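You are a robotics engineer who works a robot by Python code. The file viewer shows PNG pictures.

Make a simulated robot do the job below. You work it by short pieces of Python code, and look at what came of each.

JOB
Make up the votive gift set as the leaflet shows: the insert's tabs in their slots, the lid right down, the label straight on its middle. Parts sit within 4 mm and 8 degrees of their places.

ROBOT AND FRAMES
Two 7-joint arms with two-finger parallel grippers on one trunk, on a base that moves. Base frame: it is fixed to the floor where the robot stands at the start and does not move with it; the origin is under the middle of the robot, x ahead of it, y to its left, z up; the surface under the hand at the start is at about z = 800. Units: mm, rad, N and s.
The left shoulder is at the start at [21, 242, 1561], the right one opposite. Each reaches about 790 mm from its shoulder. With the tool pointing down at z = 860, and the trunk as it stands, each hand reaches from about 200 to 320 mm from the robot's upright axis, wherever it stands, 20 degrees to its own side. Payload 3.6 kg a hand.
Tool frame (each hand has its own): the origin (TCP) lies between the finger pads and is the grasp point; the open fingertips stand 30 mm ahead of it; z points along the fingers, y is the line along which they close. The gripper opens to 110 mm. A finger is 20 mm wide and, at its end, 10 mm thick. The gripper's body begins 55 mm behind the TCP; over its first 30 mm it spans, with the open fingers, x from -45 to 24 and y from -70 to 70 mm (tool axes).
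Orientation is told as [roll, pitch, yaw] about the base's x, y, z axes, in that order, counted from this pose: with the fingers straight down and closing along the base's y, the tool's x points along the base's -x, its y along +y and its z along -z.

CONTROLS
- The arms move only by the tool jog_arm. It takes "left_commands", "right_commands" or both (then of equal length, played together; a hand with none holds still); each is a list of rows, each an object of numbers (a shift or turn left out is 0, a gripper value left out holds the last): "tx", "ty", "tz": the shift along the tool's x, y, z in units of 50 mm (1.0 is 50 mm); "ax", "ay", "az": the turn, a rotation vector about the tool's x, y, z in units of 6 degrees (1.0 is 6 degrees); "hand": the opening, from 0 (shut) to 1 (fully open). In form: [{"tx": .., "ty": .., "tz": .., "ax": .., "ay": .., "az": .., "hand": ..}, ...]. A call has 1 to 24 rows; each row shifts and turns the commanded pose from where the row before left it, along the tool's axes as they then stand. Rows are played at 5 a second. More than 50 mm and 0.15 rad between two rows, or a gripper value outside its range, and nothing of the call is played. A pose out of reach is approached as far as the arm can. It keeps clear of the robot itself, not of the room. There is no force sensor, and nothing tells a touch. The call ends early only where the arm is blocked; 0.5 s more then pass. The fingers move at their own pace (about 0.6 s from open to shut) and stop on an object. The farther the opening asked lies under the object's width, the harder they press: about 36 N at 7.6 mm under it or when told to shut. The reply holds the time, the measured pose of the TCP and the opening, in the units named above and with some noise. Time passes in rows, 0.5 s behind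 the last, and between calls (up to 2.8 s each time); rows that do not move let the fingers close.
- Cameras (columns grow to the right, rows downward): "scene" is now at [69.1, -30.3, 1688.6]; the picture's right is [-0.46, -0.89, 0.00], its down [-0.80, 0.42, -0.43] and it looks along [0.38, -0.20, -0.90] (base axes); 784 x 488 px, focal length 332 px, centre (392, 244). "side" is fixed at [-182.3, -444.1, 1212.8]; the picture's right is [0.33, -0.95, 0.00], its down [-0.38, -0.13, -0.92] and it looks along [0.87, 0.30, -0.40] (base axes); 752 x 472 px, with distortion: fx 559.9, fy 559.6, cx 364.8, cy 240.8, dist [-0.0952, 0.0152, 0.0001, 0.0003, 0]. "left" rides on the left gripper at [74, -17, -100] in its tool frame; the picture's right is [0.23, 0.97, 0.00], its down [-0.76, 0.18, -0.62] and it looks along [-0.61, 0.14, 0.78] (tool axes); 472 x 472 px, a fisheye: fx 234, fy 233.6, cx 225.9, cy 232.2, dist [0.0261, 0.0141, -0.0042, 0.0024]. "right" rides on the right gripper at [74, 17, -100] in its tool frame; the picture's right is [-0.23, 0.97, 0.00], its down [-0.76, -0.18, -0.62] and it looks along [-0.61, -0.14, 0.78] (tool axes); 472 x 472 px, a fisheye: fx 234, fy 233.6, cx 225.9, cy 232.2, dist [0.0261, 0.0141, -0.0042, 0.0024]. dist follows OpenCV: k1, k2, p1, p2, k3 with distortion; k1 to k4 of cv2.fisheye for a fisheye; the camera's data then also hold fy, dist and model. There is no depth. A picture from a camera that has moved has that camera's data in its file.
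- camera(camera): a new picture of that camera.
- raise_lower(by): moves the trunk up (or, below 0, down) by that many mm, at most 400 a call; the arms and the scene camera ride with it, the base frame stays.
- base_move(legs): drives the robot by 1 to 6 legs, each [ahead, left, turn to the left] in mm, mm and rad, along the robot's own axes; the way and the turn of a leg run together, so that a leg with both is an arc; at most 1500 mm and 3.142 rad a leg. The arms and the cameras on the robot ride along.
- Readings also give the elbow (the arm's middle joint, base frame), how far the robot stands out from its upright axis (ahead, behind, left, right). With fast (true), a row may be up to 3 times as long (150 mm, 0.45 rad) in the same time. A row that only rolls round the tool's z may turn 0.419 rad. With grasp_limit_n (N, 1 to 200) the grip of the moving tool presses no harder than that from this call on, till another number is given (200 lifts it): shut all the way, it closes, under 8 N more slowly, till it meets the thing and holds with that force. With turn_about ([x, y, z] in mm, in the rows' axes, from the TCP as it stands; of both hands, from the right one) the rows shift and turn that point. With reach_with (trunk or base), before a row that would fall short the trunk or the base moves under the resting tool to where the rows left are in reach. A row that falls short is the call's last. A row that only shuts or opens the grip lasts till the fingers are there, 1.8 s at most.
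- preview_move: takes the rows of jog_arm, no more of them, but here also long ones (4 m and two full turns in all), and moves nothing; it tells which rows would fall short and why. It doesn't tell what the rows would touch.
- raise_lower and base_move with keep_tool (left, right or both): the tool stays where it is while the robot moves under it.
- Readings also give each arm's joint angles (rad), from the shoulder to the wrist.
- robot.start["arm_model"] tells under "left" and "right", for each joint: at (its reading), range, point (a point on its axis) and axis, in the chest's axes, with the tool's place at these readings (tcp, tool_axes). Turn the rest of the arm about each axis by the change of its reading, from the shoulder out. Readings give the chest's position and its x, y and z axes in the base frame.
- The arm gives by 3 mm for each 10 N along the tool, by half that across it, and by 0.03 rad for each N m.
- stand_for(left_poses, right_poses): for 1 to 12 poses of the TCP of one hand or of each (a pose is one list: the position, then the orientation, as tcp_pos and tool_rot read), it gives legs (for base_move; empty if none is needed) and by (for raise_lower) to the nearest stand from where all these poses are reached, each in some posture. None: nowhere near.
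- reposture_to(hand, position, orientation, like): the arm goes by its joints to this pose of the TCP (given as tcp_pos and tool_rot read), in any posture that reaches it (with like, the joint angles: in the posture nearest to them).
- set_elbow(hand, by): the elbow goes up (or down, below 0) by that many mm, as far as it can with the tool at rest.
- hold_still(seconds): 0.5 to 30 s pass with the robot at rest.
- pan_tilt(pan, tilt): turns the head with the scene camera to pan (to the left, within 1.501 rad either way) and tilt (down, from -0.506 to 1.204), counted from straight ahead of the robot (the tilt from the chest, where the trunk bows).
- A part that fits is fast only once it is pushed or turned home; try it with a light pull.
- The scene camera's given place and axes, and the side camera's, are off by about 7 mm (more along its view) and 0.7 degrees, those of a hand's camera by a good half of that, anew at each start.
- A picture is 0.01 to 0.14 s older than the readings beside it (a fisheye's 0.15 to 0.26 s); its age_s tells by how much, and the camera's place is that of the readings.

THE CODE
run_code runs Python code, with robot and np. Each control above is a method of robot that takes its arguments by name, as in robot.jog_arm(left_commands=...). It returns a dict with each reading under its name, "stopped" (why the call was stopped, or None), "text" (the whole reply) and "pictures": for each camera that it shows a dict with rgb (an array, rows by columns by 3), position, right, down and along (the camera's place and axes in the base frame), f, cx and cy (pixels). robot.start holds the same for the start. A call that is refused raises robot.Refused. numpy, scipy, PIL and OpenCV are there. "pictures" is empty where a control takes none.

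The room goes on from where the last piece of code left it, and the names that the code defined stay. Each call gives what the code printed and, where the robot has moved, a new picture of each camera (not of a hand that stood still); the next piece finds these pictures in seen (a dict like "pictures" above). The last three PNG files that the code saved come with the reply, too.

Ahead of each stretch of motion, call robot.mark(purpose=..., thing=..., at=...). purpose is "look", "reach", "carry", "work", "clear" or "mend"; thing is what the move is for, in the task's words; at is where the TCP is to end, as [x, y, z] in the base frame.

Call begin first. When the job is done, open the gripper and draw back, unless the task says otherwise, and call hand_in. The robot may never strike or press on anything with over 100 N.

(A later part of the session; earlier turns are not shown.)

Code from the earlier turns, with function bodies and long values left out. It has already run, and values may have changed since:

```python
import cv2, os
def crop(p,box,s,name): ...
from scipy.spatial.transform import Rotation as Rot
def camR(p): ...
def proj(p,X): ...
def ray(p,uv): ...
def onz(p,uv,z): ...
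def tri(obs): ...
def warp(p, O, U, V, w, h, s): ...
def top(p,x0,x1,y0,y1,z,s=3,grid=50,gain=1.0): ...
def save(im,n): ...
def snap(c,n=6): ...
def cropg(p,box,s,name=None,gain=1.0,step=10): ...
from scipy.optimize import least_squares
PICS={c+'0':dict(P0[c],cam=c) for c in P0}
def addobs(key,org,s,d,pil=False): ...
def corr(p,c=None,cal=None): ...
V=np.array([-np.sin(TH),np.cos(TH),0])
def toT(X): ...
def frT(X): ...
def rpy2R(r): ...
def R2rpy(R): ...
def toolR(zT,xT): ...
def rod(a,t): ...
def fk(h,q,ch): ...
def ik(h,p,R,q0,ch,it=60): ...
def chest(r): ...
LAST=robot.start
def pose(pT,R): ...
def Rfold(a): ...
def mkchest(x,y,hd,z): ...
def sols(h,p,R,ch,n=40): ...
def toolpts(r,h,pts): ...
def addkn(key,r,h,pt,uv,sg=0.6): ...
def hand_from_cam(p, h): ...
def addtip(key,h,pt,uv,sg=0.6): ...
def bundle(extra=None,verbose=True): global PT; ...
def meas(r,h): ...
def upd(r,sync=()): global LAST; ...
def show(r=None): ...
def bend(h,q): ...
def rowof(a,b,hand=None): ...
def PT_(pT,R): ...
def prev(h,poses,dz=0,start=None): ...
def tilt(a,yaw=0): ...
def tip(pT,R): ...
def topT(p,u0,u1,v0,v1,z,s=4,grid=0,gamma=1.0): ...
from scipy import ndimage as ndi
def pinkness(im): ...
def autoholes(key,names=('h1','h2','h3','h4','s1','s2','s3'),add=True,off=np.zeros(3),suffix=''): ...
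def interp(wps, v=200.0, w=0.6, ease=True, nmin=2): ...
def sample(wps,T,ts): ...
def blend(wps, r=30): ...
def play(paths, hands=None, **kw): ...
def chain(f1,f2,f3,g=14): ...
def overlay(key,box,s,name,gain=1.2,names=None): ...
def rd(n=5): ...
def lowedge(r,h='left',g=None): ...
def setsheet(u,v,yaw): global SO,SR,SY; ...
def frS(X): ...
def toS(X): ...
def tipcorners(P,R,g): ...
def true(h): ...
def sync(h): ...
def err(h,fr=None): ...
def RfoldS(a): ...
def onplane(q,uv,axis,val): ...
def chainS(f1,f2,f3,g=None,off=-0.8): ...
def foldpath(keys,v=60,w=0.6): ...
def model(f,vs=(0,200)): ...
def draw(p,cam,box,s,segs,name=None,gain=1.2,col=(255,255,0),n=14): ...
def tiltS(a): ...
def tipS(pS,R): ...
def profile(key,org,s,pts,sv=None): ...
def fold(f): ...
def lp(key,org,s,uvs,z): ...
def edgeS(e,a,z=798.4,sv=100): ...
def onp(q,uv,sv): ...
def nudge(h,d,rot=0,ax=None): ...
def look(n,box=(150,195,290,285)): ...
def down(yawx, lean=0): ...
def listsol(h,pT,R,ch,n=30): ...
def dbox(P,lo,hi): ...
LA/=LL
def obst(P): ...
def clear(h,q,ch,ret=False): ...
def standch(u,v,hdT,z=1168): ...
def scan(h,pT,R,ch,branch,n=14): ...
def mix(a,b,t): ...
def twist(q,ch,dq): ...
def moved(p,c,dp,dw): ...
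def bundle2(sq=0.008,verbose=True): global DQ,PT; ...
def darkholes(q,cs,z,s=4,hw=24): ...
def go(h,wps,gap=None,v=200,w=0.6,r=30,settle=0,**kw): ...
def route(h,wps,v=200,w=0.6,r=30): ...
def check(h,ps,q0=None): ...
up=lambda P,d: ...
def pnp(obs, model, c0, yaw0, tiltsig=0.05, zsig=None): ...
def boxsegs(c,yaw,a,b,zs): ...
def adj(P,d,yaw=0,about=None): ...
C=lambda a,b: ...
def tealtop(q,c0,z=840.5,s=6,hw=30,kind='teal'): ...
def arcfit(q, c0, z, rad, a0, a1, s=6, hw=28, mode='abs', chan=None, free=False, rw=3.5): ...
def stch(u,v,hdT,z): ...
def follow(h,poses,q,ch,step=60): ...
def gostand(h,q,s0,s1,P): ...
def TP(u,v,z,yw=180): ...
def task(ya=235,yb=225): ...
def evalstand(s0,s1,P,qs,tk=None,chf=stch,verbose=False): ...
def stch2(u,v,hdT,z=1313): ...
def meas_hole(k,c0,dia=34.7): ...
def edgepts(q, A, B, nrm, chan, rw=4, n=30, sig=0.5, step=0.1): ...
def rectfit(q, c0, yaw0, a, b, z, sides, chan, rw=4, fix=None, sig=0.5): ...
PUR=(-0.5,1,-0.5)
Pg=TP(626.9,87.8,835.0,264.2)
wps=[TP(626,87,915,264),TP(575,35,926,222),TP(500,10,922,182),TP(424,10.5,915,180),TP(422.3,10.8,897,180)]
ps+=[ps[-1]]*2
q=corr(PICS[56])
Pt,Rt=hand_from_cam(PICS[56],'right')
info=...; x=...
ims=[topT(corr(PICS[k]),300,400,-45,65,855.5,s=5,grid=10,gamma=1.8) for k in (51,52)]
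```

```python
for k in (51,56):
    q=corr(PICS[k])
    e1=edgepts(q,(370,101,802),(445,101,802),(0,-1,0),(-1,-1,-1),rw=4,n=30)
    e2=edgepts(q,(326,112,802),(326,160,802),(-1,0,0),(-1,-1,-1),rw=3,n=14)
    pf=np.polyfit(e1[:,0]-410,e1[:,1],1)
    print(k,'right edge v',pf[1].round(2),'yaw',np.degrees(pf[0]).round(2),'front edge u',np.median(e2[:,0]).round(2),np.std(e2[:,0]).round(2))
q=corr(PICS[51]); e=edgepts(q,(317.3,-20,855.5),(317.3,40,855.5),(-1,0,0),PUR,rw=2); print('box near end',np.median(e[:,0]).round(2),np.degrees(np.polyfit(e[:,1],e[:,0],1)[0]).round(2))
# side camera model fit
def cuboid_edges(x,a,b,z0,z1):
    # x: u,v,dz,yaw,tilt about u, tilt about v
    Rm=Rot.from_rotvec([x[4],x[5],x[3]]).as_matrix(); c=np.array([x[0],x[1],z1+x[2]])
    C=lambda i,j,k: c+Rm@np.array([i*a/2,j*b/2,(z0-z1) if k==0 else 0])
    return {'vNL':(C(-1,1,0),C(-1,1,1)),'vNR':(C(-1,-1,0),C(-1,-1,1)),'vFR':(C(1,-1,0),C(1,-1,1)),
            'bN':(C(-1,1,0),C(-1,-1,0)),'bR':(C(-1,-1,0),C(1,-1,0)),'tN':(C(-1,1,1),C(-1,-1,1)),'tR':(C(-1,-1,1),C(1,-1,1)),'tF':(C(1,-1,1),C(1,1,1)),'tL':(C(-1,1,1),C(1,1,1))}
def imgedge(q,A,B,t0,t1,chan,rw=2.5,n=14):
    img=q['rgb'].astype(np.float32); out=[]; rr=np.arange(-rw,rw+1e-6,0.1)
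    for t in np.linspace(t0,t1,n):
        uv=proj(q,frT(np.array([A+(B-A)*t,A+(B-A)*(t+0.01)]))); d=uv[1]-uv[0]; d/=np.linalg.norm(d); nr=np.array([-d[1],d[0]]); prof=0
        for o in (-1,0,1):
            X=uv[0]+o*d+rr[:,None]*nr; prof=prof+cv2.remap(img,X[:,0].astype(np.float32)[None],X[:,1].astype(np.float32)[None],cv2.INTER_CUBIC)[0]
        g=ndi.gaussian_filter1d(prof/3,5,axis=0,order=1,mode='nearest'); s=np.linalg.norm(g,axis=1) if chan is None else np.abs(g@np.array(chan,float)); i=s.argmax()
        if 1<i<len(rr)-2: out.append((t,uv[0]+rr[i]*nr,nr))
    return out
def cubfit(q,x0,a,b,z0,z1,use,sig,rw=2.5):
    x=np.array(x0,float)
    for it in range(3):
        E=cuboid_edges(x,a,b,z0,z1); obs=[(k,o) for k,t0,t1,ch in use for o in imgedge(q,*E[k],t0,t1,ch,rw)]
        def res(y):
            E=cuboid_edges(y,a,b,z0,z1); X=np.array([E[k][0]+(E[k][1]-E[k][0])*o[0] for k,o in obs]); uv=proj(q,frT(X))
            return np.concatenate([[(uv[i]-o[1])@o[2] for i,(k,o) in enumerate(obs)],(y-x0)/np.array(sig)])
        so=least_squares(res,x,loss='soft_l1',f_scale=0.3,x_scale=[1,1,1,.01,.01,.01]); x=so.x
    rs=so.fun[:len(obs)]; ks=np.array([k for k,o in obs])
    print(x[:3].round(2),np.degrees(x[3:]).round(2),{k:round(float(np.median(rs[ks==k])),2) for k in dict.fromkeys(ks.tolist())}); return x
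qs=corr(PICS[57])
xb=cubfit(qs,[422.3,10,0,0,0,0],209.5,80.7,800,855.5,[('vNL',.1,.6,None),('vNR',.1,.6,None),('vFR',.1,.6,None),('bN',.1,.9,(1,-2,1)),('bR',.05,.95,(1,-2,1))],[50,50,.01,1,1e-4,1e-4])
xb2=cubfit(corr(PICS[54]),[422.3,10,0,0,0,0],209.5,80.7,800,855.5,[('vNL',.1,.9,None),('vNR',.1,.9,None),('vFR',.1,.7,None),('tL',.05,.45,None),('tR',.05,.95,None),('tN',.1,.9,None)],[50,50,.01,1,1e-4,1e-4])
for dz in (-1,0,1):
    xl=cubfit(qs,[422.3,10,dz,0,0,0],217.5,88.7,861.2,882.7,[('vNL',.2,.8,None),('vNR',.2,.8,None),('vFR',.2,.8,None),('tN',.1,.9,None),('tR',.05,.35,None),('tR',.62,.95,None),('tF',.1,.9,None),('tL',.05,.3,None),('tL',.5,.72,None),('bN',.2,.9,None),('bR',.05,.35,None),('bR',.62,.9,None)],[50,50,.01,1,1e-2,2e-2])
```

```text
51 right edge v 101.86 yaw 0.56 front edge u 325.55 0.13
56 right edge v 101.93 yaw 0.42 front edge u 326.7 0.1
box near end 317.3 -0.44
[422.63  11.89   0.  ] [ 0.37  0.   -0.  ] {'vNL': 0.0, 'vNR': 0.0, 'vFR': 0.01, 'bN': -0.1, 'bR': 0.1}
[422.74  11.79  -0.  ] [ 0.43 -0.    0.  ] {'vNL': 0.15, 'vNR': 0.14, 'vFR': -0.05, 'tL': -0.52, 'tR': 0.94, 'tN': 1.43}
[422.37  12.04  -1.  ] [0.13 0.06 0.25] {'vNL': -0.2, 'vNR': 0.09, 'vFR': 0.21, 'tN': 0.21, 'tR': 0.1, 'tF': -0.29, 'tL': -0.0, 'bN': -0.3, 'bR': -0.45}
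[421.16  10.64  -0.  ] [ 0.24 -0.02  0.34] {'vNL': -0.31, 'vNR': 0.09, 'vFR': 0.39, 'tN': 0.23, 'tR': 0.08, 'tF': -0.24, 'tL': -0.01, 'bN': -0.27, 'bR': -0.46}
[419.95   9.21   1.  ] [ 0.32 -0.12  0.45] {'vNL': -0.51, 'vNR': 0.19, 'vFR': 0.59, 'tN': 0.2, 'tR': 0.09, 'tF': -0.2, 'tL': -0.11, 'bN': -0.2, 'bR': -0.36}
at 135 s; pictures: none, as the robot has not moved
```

```python
Rl=Rot.from_rotvec(np.radians(-0.25)*V).as_matrix()@down(180.2)
PL=lambda z,du=0,dv=0:(frT([422.8+du,10.9+dv,z]),Rl)
r=play({'right':[PL(895),PL(891.5),PL(888),PL(885),PL(885)]}); show(); err('right')
PICS[58]=snap('side',6); PICS[58]['cam']='side'; cropg(PICS[58],(190,220,390,380),6,'b.png',gain=1.4); qs=corr(PICS[58])
LIDE=[('vNL',.2,.8,None),('vNR',.2,.8,None),('vFR',.2,.8,None),('tN',.1,.9,None),('tR',.05,.35,None),('tR',.62,.95,None),('tF',.1,.9,None),('tL',.05,.3,None),('tL',.5,.72,None),('bN',.2,.9,None),('bR',.05,.35,None),('bR',.62,.9,None)]
BOXE=[('vNL',.1,.45,None),('vNR',.1,.45,None),('vFR',.1,.45,None),('bN',.1,.9,(1,-2,1)),('bR',.05,.95,(1,-2,1))]
xb=cubfit(qs,[422.6,11.9,0,0,0,0],209.5,80.7,800,855.5,BOXE,[50,50,.01,1,1e-4,1e-4])
xl=cubfit(qs,[xb[0],xb[1],-12.5,0,0,0],217.5,88.7,861.2,882.7,LIDE,[.3,.3,50,1,1e-2,2e-2])
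```

```text
t 135.7 stopped None base [40.5, 97.1, 0.51] chest [58.0, 108.0, 1313.0]
left [  -1.8  669.1 1022.4] z [ 0.132  0.112 -0.985] x [-0.745 -0.645 -0.173] gap 55.3  err [-0.1  0.2 -0.2] rot [0. 0. 0.] 
    q [0.757, 1.241, -0.878, 1.955, 1.695, -1.642, 0.998] elbow [-302.  557. 1229.]
right [421.9  11.5 884.1] z [ 0.001  0.001 -1.   ] x [-1.    -0.003 -0.001] gap 88.4  err [-0.9  0.6 -0.9] rot [ 0.1  0.2 -0.1] 
    q [0.675, 1.48, -1.58, 2.232, 1.086, -1.086, 2.159] elbow [ 469. -205. 1262.]
right true T [421.6  10.6 886. ] err [-1.2 -0.3  1. ] rot [-0.02  0.26 -0.2 ]
[422.69  11.93  -0.  ] [ 0.41 -0.   -0.  ] {'vNL': -0.1, 'vNR': 0.09, 'vFR': -0.01, 'bN': -0.2, 'bR': 0.19}
[422.75  11.8  -11.41] [ 0.22  0.22 -0.19] {'vNL': 0.04, 'vNR': -0.05, 'vFR': 0.07, 'tN': 0.31, 'tR': 0.0, 'tF': -0.26, 'tL': -0.0, 'bN': -0.19, 'bR': -0.2}
at 136 s; pictures: scene, right, side, b.png
```

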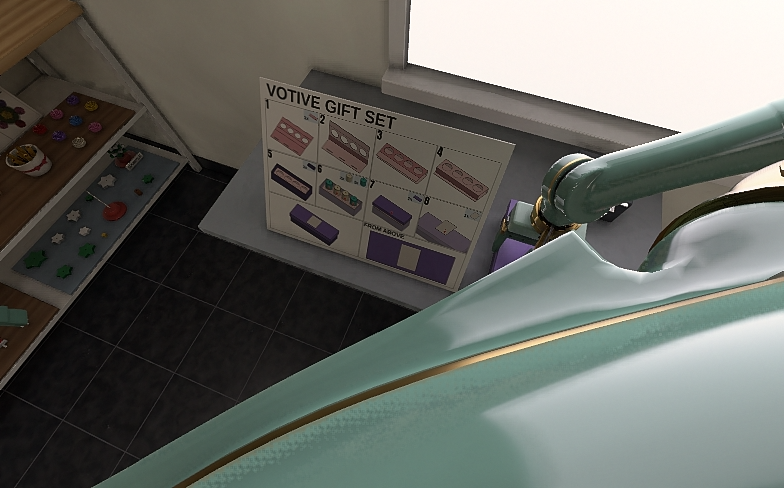

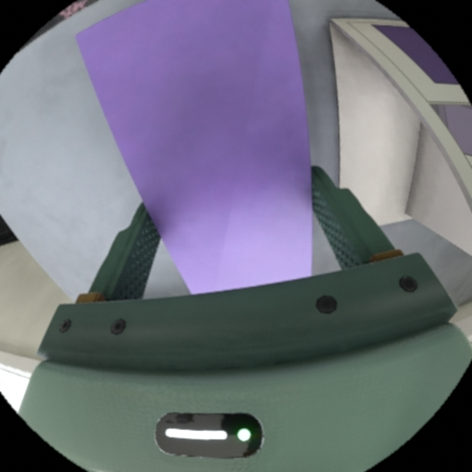

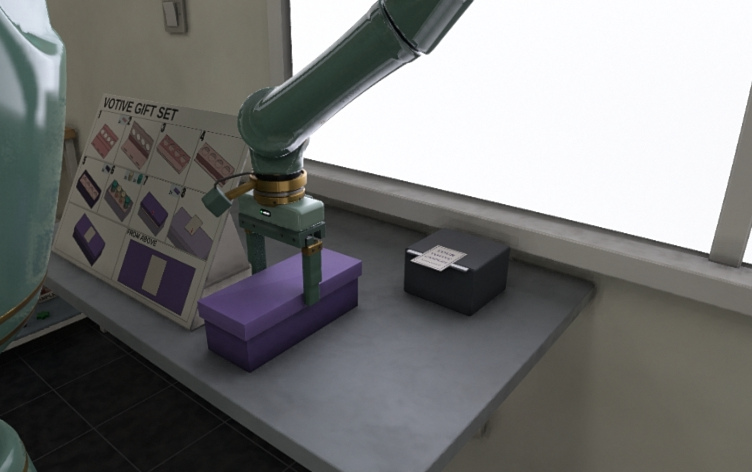

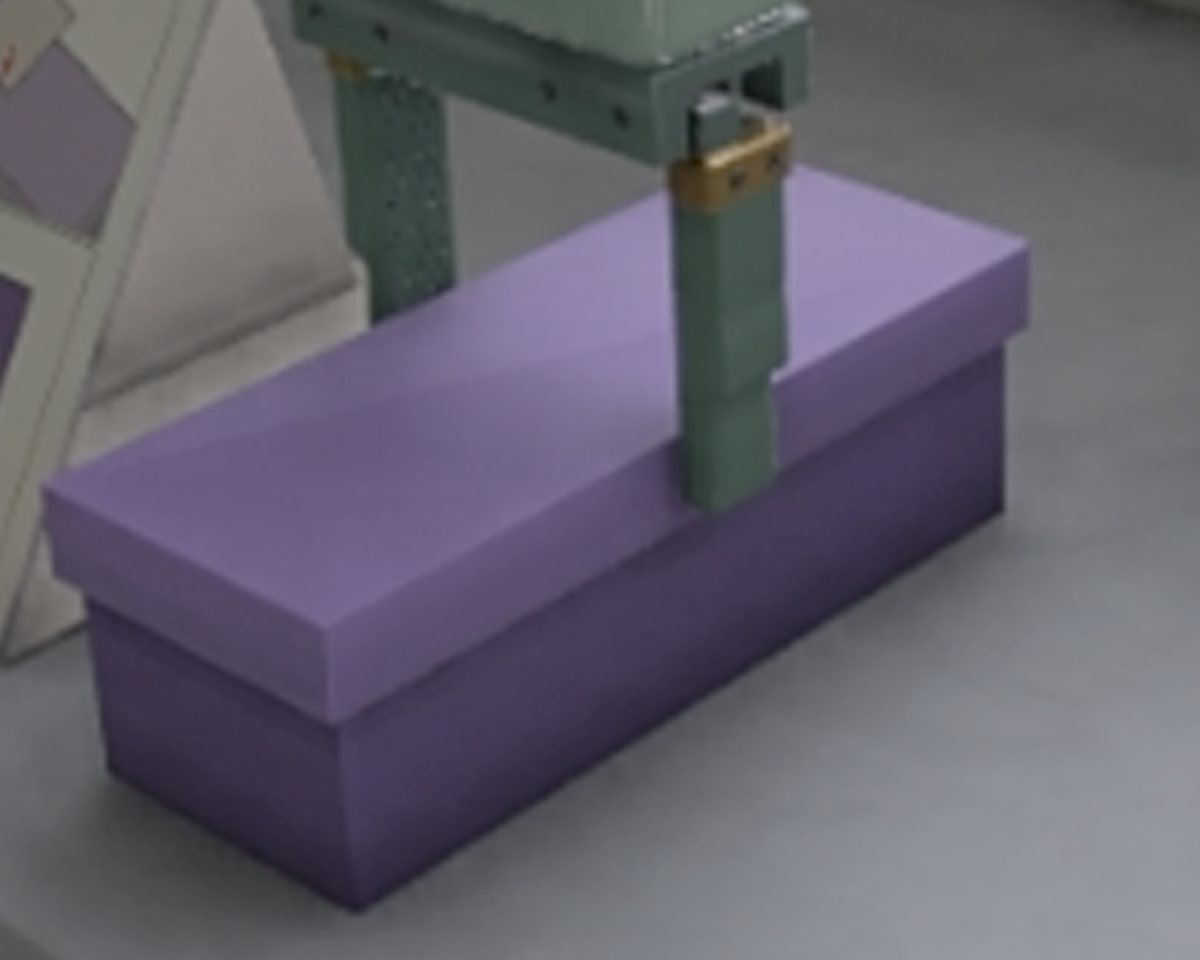

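```python
robot.mark(purpose='work',thing='lid',at=[float(x) for x in frT([422.8,10.9,871])])
r=play({'right':[PL(881),PL(877),PL(873.5),PL(870.5),PL(868),PL(866),PL(866)]}); show(); err('right')
PICS[59]=snap('side',6); PICS[59]['cam']='side'; cropg(PICS[59],(190,220,390,380),6,'b.png',gain=1.4); qs=corr(PICS[59])
xb=cubfit(qs,[422.6,11.9,0,0,0,0],209.5,80.7,800,855.5,BOXE,[50,50,.01,1,1e-4,1e-4])
xl=cubfit(qs,[xb[0],xb[1],-24,0,0,0],217.5,88.7,861.2,882.7,LIDE,[.3,.3,50,1,1e-2,2e-2],rw=3.5); print('lid top',882.7+xl[2])
PICS[60]=snap('right',3); PICS[60]['cam']='right'; q=corr(PICS[60]); Pt,Rt=hand_from_cam(PICS[60],'right')
print(rectfit(q,(422,10.5),0,219,89,Pt[2]-14,{'a-':(-.9,-.2),'b+':[(-.7,-.25),(0.2,0.5)],'b-':[(-.9,-.25),(0.25,0.5)]},PUR,fix='a')[:2])
```

```text
t 137.2 stopped None base [40.5, 97.1, 0.51] chest [56.3, 108.4, 1310.1]
left [  -2.1  668.  1022.8] z [ 0.133  0.112 -0.985] x [-0.744 -0.645 -0.174] gap 55.3  err [-0.3 -0.9  0.2] rot [ 0. -0.  0.] 
    q [0.761, 1.243, -0.876, 1.957, 1.698, -1.646, 1.0] elbow [-301.  557. 1230.]
right [423.   11.3 871.2] z [-0.001  0.003 -1.   ] x [-1.    -0.003  0.001] gap 88.4  err [0.2 0.4 5.2] rot [ 0.2  0.3 -0.1] 
    q [0.764, 1.45, -1.698, 2.192, 1.056, -1.047, 2.164] elbow [ 468. -198. 1257.]
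right true T [420.6  10.2 872.2] err [-2.2 -0.7  6.2] rot [ 0.16  0.33 -0.31]
[422.74  11.89  -0.  ] [ 0.36 -0.   -0.  ] {'vNL': -0.05, 'vNR': 0.06, 'vFR': -0.0, 'bN': -0.06, 'bR': -0.01}
[422.53  12.03 -25.36] [ 0.18  0.35 -0.04] {'vNL': -0.05, 'vNR': 0.1, 'vFR': 0.2, 'tN': 0.3, 'tR': 0.1, 'tF': -0.1, 'tL': -0.0, 'bN': -0.2, 'bR': -0.2}
lid top 857.3360054433442
(array([422.46,  10.18,   0.05, 219.  ,  88.7 ]), {'a-': (7, -0.01, 0.03), 'b+': (26, 0.0, 0.04), 'b-': (32, -0.0, 0.06)})
at 137 s; pictures: scene, right, side, b.png
```

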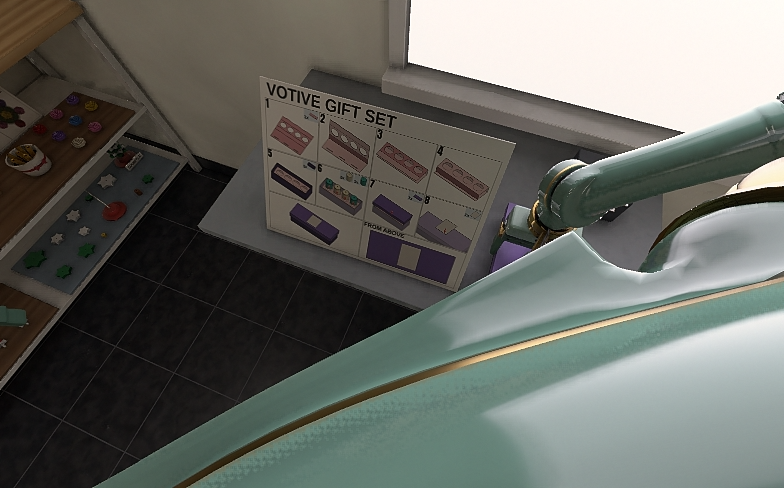

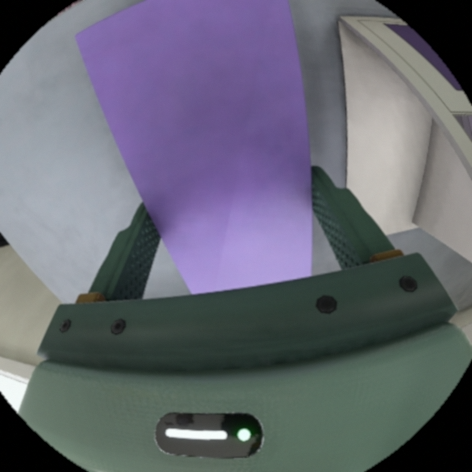

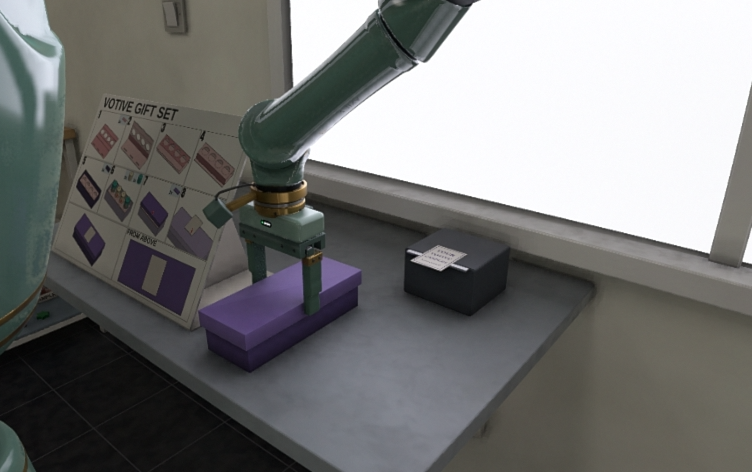

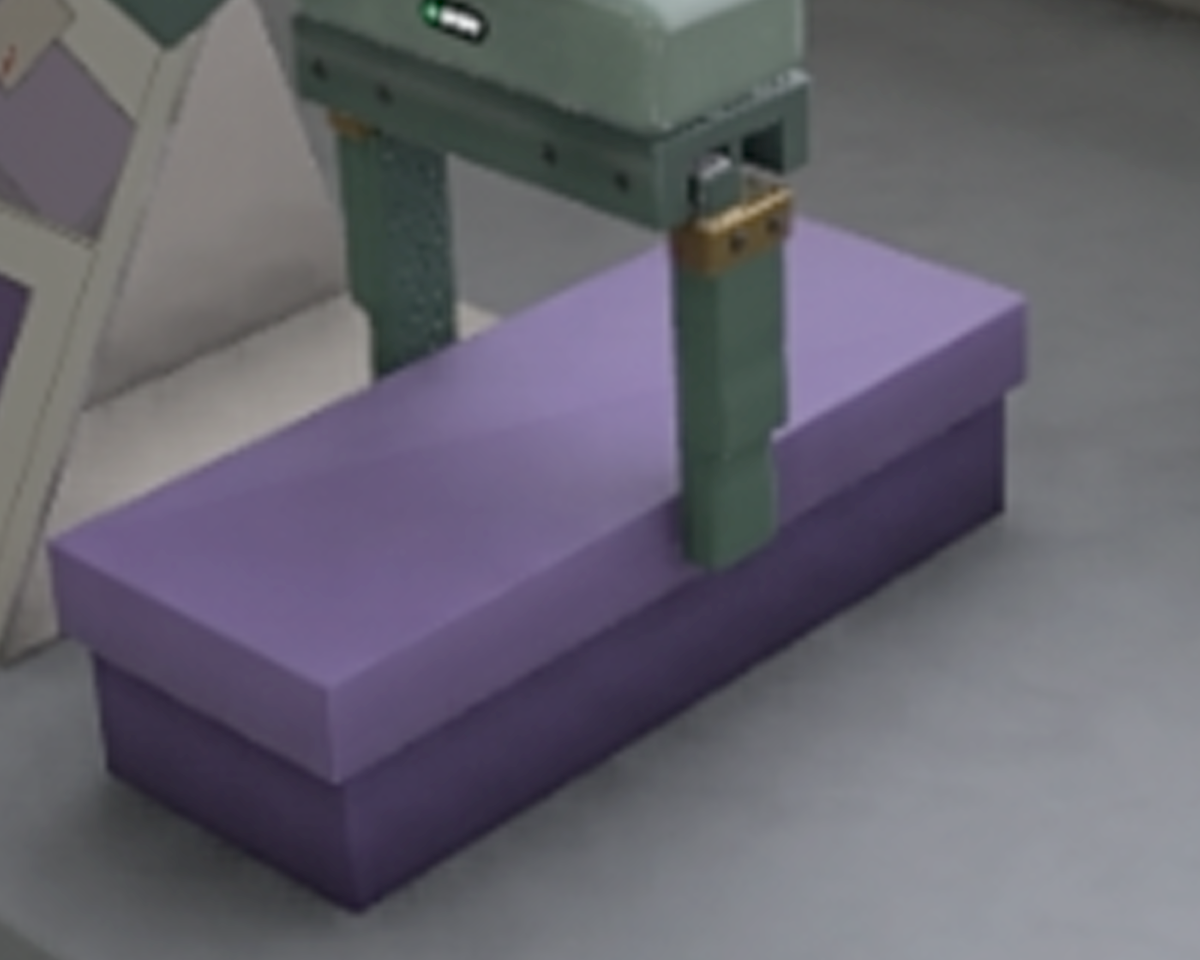

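```python
r=play({'right':[PL(870),PL(873.5),PL(876),PL(876)]}); show(); err('right')
PICS[61]=snap('side',6); PICS[61]['cam']='side'; cropg(PICS[61],(190,220,390,380),6,'b.png',gain=1.4); qs=corr(PICS[61])
xb=cubfit(qs,[422.7,11.9,2,0,0,0],209.5,80.7,800,855.5,BOXE,[.3,.3,50,1,1e-4,1e-2],rw=3.5)
xl=cubfit(qs,[422.6,12,-21,0,0,0],217.5,88.7,861.2,882.7,LIDE,[.3,.3,50,1,1e-2,2e-2],rw=3.5); print('lid top',882.7+xl[2],'box lift',xb[2])
```

```text
t 138.1 stopped None base [40.5, 97.2, 0.512] chest [58.1, 108.2, 1310.6]
left [   0.3  669.7 1023.7] z [ 0.132  0.112 -0.985] x [-0.745 -0.645 -0.173] gap 55.3  err [2.  0.8 1.1] rot [0. 0. 0.] 
    q [0.761, 1.244, -0.876, 1.958, 1.7, -1.648, 1.002] elbow [-302.  557. 1232.]
right [423.3  10.9 875.8] z [ 0.001  0.001 -1.   ] x [-1.    -0.005 -0.001] gap 88.4  err [ 0.5  0.  -0.2] rot [0.1 0.2 0.1] 
    q [0.768, 1.457, -1.691, 2.206, 1.063, -1.061, 2.169] elbow [ 469. -202. 1260.]
right true T [421.2  10.8 875.5] err [-1.6 -0.1 -0.5] rot [ 0.03  0.19 -0.24]
[422.71  11.91   0.11] [ 0.36 -0.   -0.05] {'vNL': -0.1, 'vNR': 0.05, 'vFR': -0.0, 'bN': -0.11, 'bR': 0.1}
[422.6   12.02 -21.62] [ 0.29  0.22 -0.04] {'vNL': -0.1, 'vNR': 0.1, 'vFR': 0.2, 'tN': 0.2, 'tR': -0.0, 'tF': -0.2, 'tL': 0.0, 'bN': -0.2, 'bR': -0.2}
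lid top 861.0769926717747 box lift 0.10951252210310555
at 138 s; pictures: scene, right, side, b.png
```

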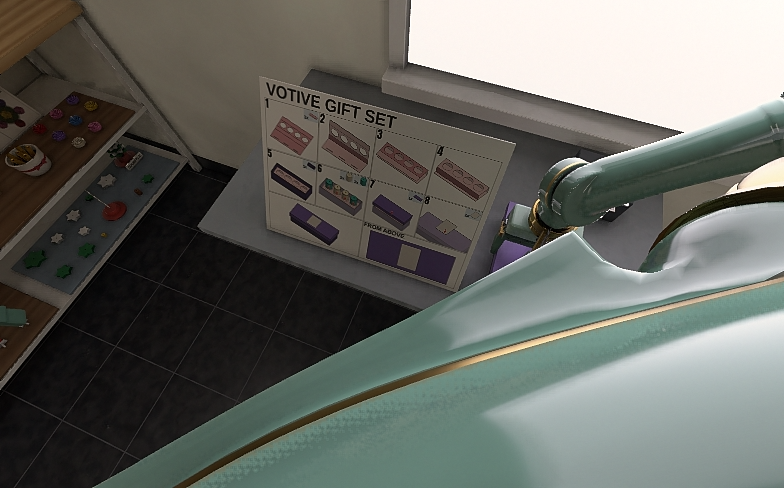

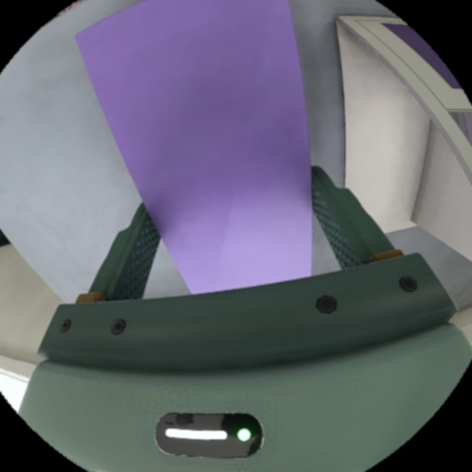

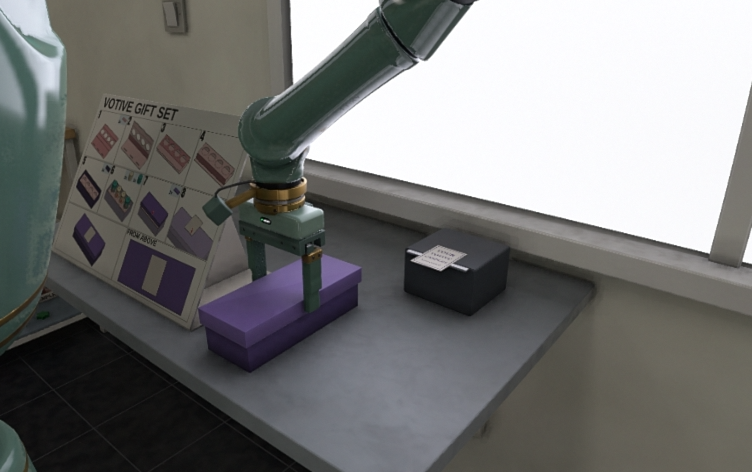

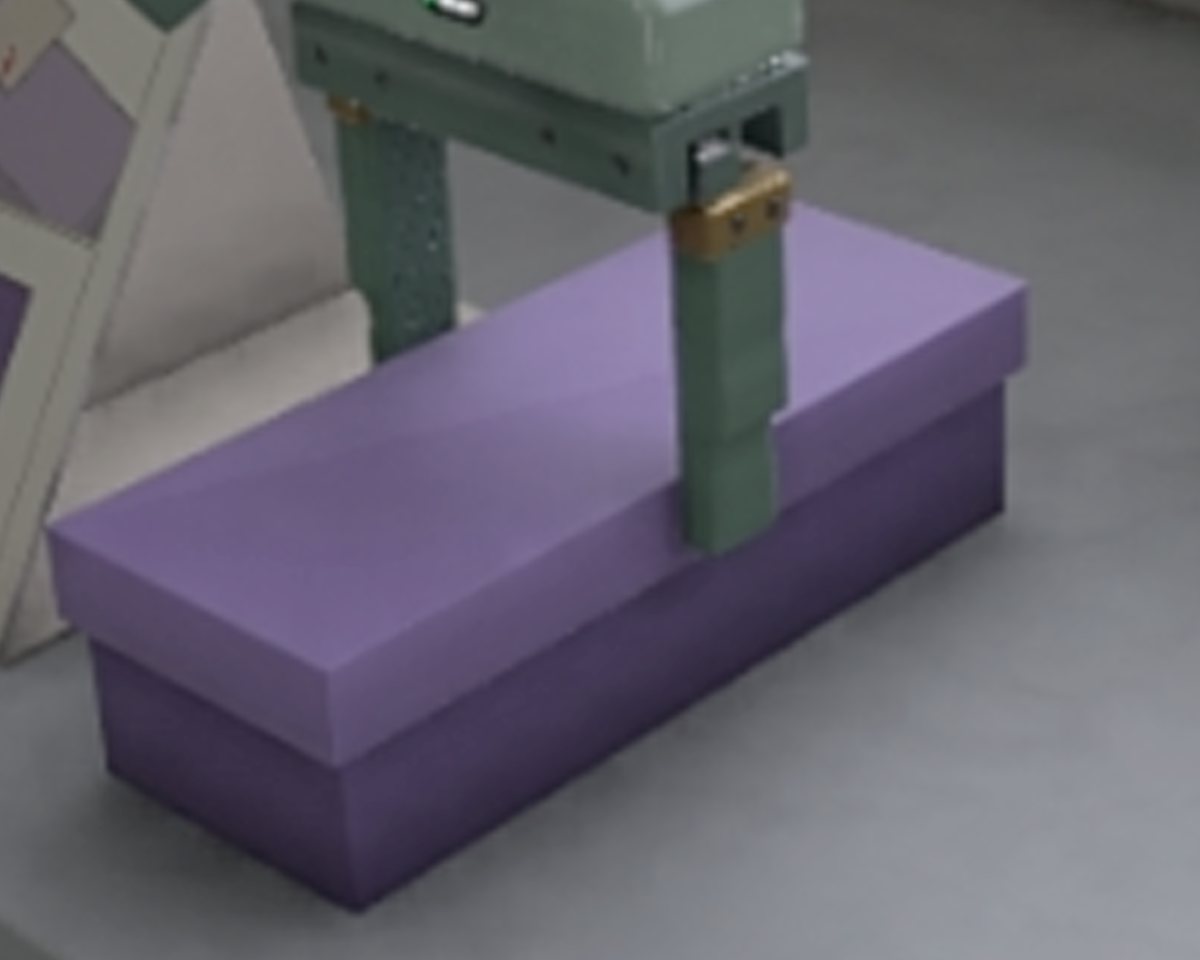

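```python
def leafview(q,a0,a1,v0,v1,s=4,gamma=1.3):
    up_=frT([LA[0],0,LA[1]]); o=frT([326,v1,800])+up_*a1
    im=warp(q,o,-V,-up_,v1-v0,a1-a0,s); return np.clip(255*(im/255.)**(1/gamma),0,255).astype(np.uint8)
print(list(PICS.keys()))
a=leafview(corr(PICS[30]),70,170,105,320,s=6,gamma=1.5); b=leafview(corr(PICS[41]),70,170,105,320,s=6,gamma=1.5)
save(np.vstack([a,b]),'a.png')
p=snap('scene',10); p['cam']='scene'; save(leafview(corr(p),0,305,101,520,s=3,gamma=1.5),'b.png')
```

```text
['scene0', 'side0', 'left0', 'right0', 'scene1', 'side1', 'left1', 'right1', 'right2', 'left2', 'scene3', 'side3', 'left3', 'right3', 'left4', 'scene4', 'scene5', 'left5', 'right5', 'scene6', 'left6', 'right6', 'side6', 'scene7', 'right7', 'side7', 'scene8', 'right8', 'side8', 'left9', 'right9', 'side9', 'left10', 'right10', 'side10', 'left11', 'right11', 'side11', 'left12', 'right12', 'left13', 'right13', 'scene13', 'left14', 'right14', 'left15', 'right15', 'side15', 'left16', 'right16', 'side16', 'left17', 'right17', 'side17', 'left18', 'right18', 'side18', 'left19', 'right19', 'side19', 'scene20', 'left20', 'side20', 'right21', 'scene21', 'side21', 'right22', 'scene22', 'side22', 'right23', 'right24', 'scene24', 'right25', 'scene25', 'right26', 'scene26', 'right27', 'right28', 'scene28', 'right29', 30, 31, 32, 33, 34, 35, 36, 37, 38, 39, 40, 41, 42, 43, 44, 45, 46, 47, 48, 49, 50, 51, 52, 53, 54, 55, 56, 57, 58, 59, 60, 61]
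at 138 s; pictures: a.png, b.png
```

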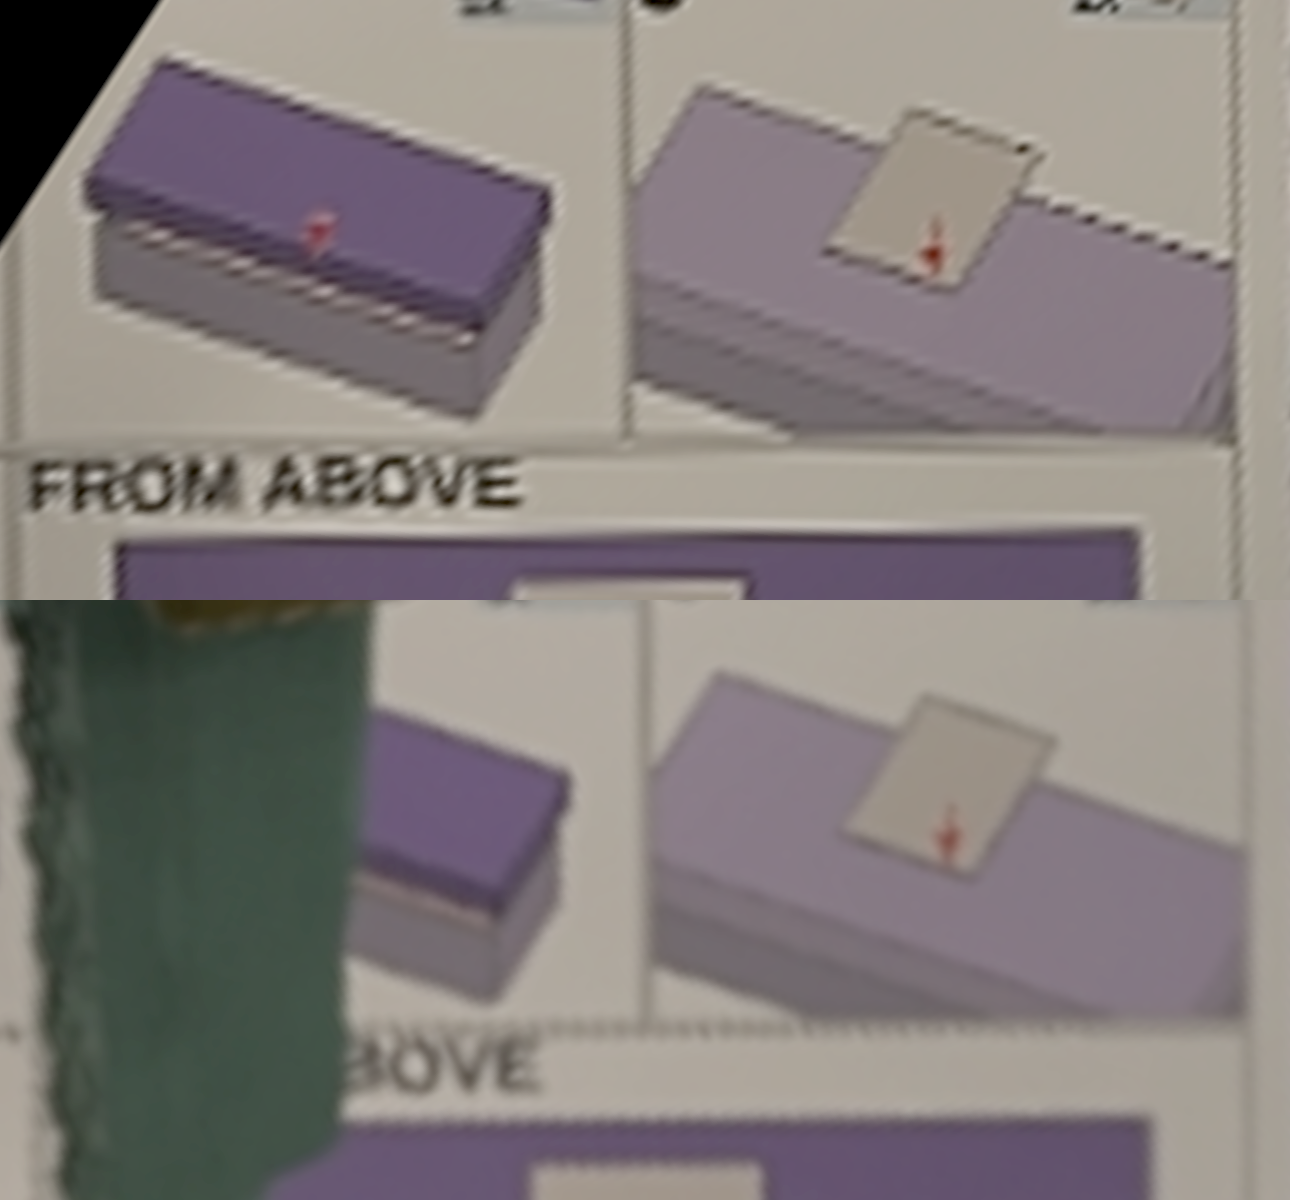

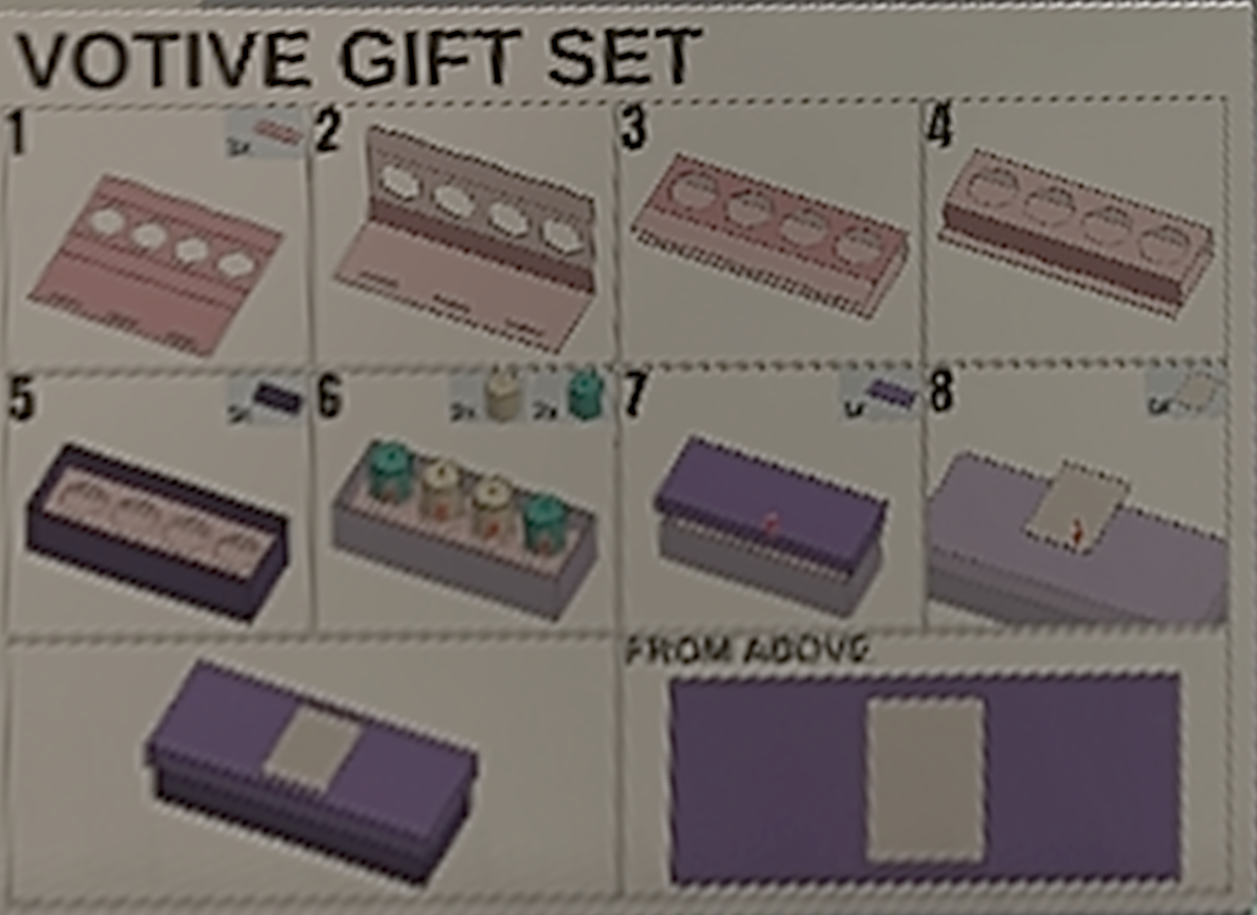

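```python
robot.mark(purpose='work',thing='lid',at=[float(x) for x in frT([422.8,10.9,871])])
r=play({'right':[PL(z,-0.3) for z in (882,890,893,893,889,884,878,873,869,865,862,860.5,860.5)]},{'right':0},grasp_limit_n=36); show()
qs=corr(snap('side',4),'side')
xl=cubfit(qs,[422.6,12,-25,0,0,0],217.5,88.7,861.2,882.7,LIDE,[.3,.3,50,1,1e-2,2e-2],rw=3.5); print('pressed: lid top',882.7+xl[2])
zc=LAST['right_tcp_pos'][2]
r=play({'right':[PL(z,-0.3) for z in (865,870,zc+2.5,zc+5,zc+5)]}); show()
PICS[62]=snap('side',6); PICS[62]['cam']='side'; cropg(PICS[62],(190,220,390,380),6,'b.png',gain=1.4); qs=corr(PICS[62])
xb=cubfit(qs,[422.7,11.9,2,0,0,0],209.5,80.7,800,855.5,BOXE,[.3,.3,50,1,1e-4,1e-2],rw=3.5)
xl=cubfit(qs,[422.6,12,-21,0,0,0],217.5,88.7,861.2,882.7,LIDE,[.3,.3,50,1,1e-2,2e-2],rw=3.5); print('lid top',882.7+xl[2],'box lift',xb[2])
```

```text
t 140.8 stopped None base [40.5, 97.1, 0.51] chest [56.6, 109.6, 1311.4]
left [  -2.7  669.  1021. ] z [ 0.133  0.11  -0.985] x [-0.745 -0.645 -0.173] gap 55.3  err [-1.   0.1 -1.6] rot [-0.1 -0.1 -0. ] 
    q [0.761, 1.243, -0.876, 1.957, 1.698, -1.646, 1.0] elbow [-300.  559. 1228.]
right [423.4  11.8 871.7] z [ 0.001  0.001 -1.   ] x [-1.    -0.003 -0.001] gap 87.7  err [ 0.9  0.9 11.2] rot [ 0.1  0.2 -0.1] 
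    q [0.75, 1.447, -1.682, 2.189, 1.056, -1.047, 2.162] elbow [ 469. -198. 1256.]
[422.57  12.07 -25.62] [ 0.21  0.33 -0.02] {'vNL': -0.1, 'vNR': 0.15, 'vFR': 0.3, 'tN': 0.3, 'tR': 0.05, 'tF': -0.1, 'tL': 0.0, 'bN': -0.2, 'bR': -0.1}
pressed: lid top 857.0773217721404
t 141.9 stopped None base [40.5, 97.1, 0.51] chest [58.4, 110.8, 1310.4]
left [  -1.9  668.8 1021.8] z [ 0.132  0.112 -0.985] x [-0.745 -0.645 -0.173] gap 55.3  err [-0.1 -0.  -0.8] rot [0. 0. 0.] 
    q [0.763, 1.244, -0.876, 1.958, 1.7, -1.648, 1.002] elbow [-303.  560. 1227.]
right [422.   11.8 877.4] z [ 0.001  0.001 -1.   ] x [-1.    -0.005 -0.001] gap 87.7  err [-0.5  0.9  0.7] rot [0.1 0.2 0.1] 
    q [0.754, 1.463, -1.674, 2.215, 1.066, -1.068, 2.169] elbow [ 468. -202. 1262.]
[422.68  11.92   0.28] [ 0.36 -0.   -0.04] {'vNL': 0.01, 'vNR': 0.01, 'vFR': 0.0, 'bN': -0.06, 'bR': 0.09}
[422.45  12.24 -19.76] [0.25 0.28 0.  ] {'vNL': -0.11, 'vNR': 0.14, 'vFR': 0.3, 'tN': 0.26, 'tR': 0.1, 'tF': -0.2, 'tL': 0.0, 'bN': -0.29, 'bR': -0.2}
lid top 862.9449432651516 box lift 0.2819312700067435
at 142 s; pictures: scene, side, b.png
```

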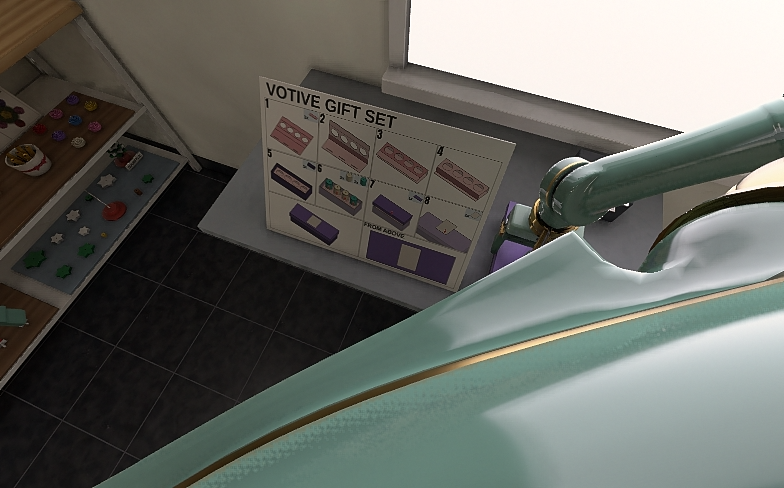

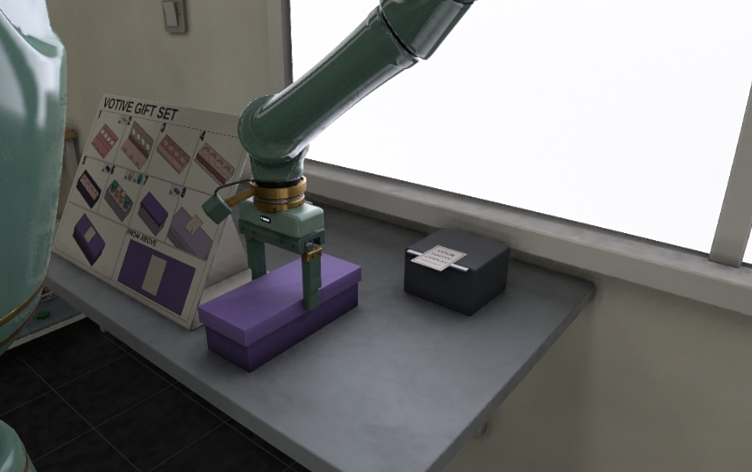

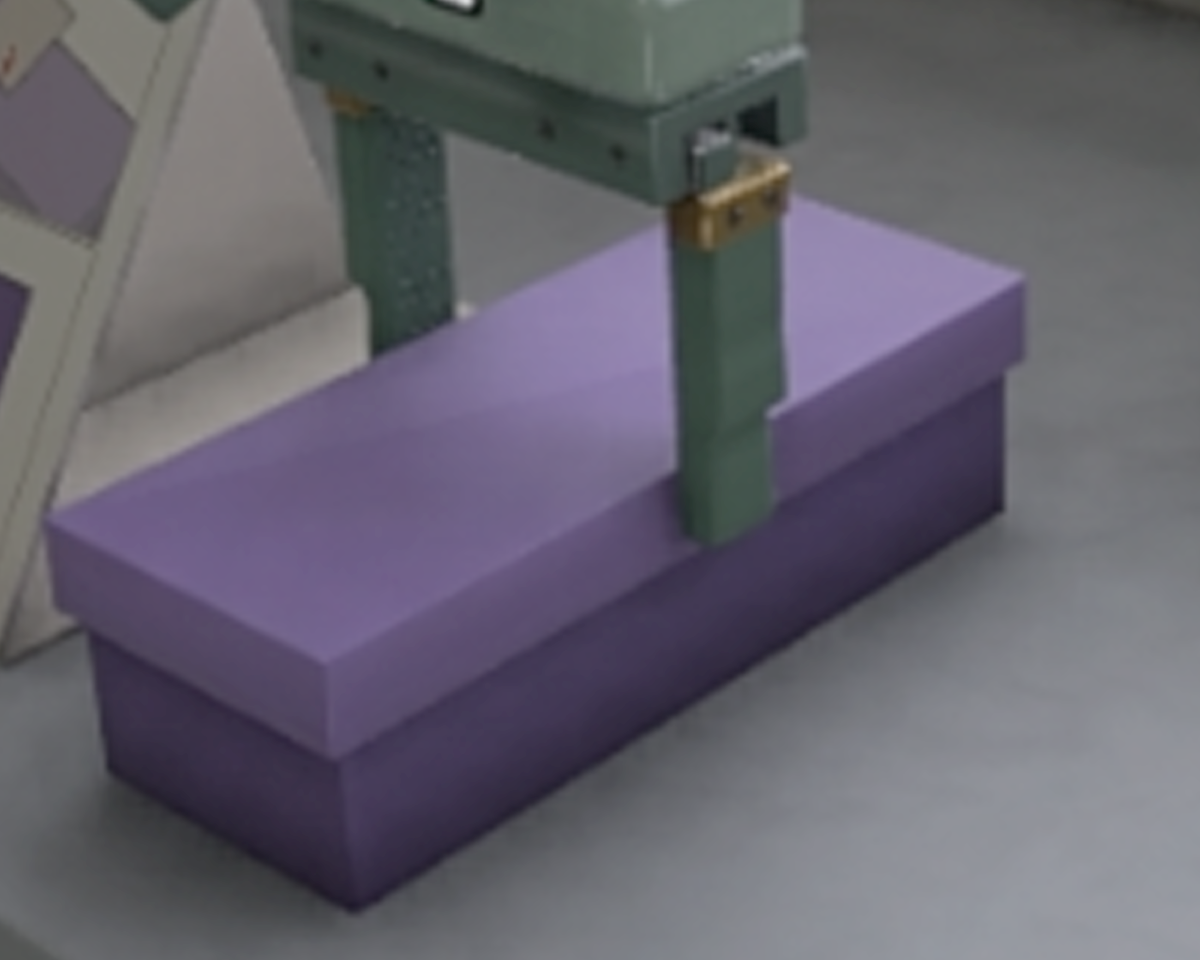

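```python
WH=(-1,-1,-1)
for k,sd in ((35,{'a+':(-.85,.85),'b-':[(-.9,-.4),(.1,.9)],'b+':(.5,.9)}),(36,{'a+':(-.85,0),'b-':[(.2,.9)]}),(39,{'a+':(-.85,.85),'a-':(-.85,.85),'b-':[(-.9,-.4),(.1,.9)],'b+':[(-.9,-.4),(.1,.5)]}),(42,{'a+':(-.85,.85),'a-':(-.85,.85),'b-':[(-.9,-.4),(.1,.9)],'b+':[(-.9,-.4),(.1,.9)]})):
    for z in (873,875,877):
        try: print(k,z,*rectfit(corr(PICS[k]),(603.7,-116.6),-1.5,71,51,z,sd,WH,rw=3,fix={35:'a',36:'ab'}.get(k))[:2])
        except Exception as e: print(k,z,e)
p=snap('side',12); p['cam']='side'; PICS[63]=p
for z in (873,875,877):
    print('side',z,*rectfit(corr(p),(603.7,-116.6),-1.5,71,51,z,{'a+':(-.85,.85),'a-':(-.85,.85),'b-':[(-.9,-.5),(.2,.9)],'b+':[(-.9,-.5),(.2,.9)]},WH,rw=6)[:2])
p=snap('scene',12); p['cam']='scene'
a=topT(corr(PICS[35]),555,655,-185,-60,875,s=5,grid=10); b=topT(corr(PICS[42]),555,655,-185,-60,875,s=5,grid=10)
c=topT(corr(PICS[63]),555,655,-185,-60,875,s=5,grid=10); d=topT(corr(PICS[30]),555,655,-185,-60,875,s=5,grid=10)
save(np.vstack([np.hstack([a,b]),np.hstack([c,d])]),'a.png')
cropg(PICS[63],(400,235,480,285),14,'b.png',gain=1.2);
```

```text
35 873 [ 605.87 -114.76   -1.53   71.     47.5 ] {'a+': (13, 0.04, 0.09), 'b-': (14, -0.04, 0.07), 'b+': (4, 0.06, 0.13)}
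35 875 [ 604.83 -114.66   -1.55   71.     50.9 ] {'a+': (14, -0.02, 0.08), 'b-': (14, -0.05, 0.08), 'b+': (4, -0.0, 0.0)}
35 877 [ 603.67 -116.77   -1.54   71.     49.88] {'a+': (14, 0.01, 0.09), 'b-': (14, 0.01, 0.08), 'b+': (4, 0.02, 0.04)}
36 873 [ 603.03 -118.12   -2.47   71.     51.  ] {'a+': (6, 0.02, 0.08), 'b-': (8, -0.08, 1.06)}
36 875 [ 605.72 -113.48   -1.78   71.     51.  ] {'a+': (7, -0.0, 0.0), 'b-': (8, 0.01, 0.03)}
36 877 [ 604.21 -115.56   -1.76   71.     51.  ] {'a+': (7, 0.0, 0.0), 'b-': (8, -0.0, 0.0)}
39 873 [ 603.33 -117.91   -1.48   71.17   52.39] {'a+': (13, 0.17, 1.26), 'a-': (14, 0.0, 0.08), 'b-': (14, 0.02, 0.19), 'b+': (9, -0.04, 0.64)}
39 875 [ 602.44 -116.95   -1.52   70.85   52.06] {'a+': (14, 0.08, 1.25), 'a-': (14, 0.0, 0.08), 'b-': (14, 0.04, 0.19), 'b+': (9, -0.05, 0.84)}
39 877 [ 601.63 -116.11   -1.97   70.72   51.4 ] {'a+': (13, -0.02, 1.14), 'a-': (14, 0.0, 0.11), 'b-': (14, -0.0, 0.14), 'b+': (8, 0.07, 0.85)}
42 873 [ 604.67 -119.08   -1.57   71.16   52.  ] {'a+': (14, 0.1, 1.37), 'a-': (14, -0.03, 0.1), 'b-': (14, 0.01, 0.13), 'b+': (14, 0.05, 0.62)}
42 875 [ 603.92 -118.08   -1.8    71.17   51.65] {'a+': (14, 0.07, 1.18), 'a-': (14, -0.01, 0.11), 'b-': (14, 0.02, 0.11), 'b+': (14, 0.02, 0.74)}
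42 877 [ 603.01 -117.08   -1.85   70.84   51.29] {'a+': (14, 0.03, 1.04), 'a-': (14, 0.0, 0.11), 'b-': (14, 0.02, 0.13), 'b+': (14, 0.05, 0.76)}
side 873 [ 607.99 -113.03   -1.52   71.9    51.55] {'a+': (14, 0.06, 0.59), 'a-': (14, 0.08, 0.3), 'b-': (12, 0.05, 0.17), 'b+': (12, 0.02, 0.32)}
side 875 [ 604.3  -115.21   -1.52   71.5    51.21] {'a+': (14, 0.1, 0.61), 'a-': (14, 0.06, 0.29), 'b-': (12, -0.02, 0.19), 'b+': (12, -0.09, 0.45)}
side 877 [ 600.56 -117.36   -1.52   71.11   50.89] {'a+': (14, 0.12, 0.59), 'a-': (14, 0.04, 0.31), 'b-': (12, 0.0, 0.19), 'b+': (12, -0.08, 0.42)}
at 142 s; pictures: a.png, b.png
```

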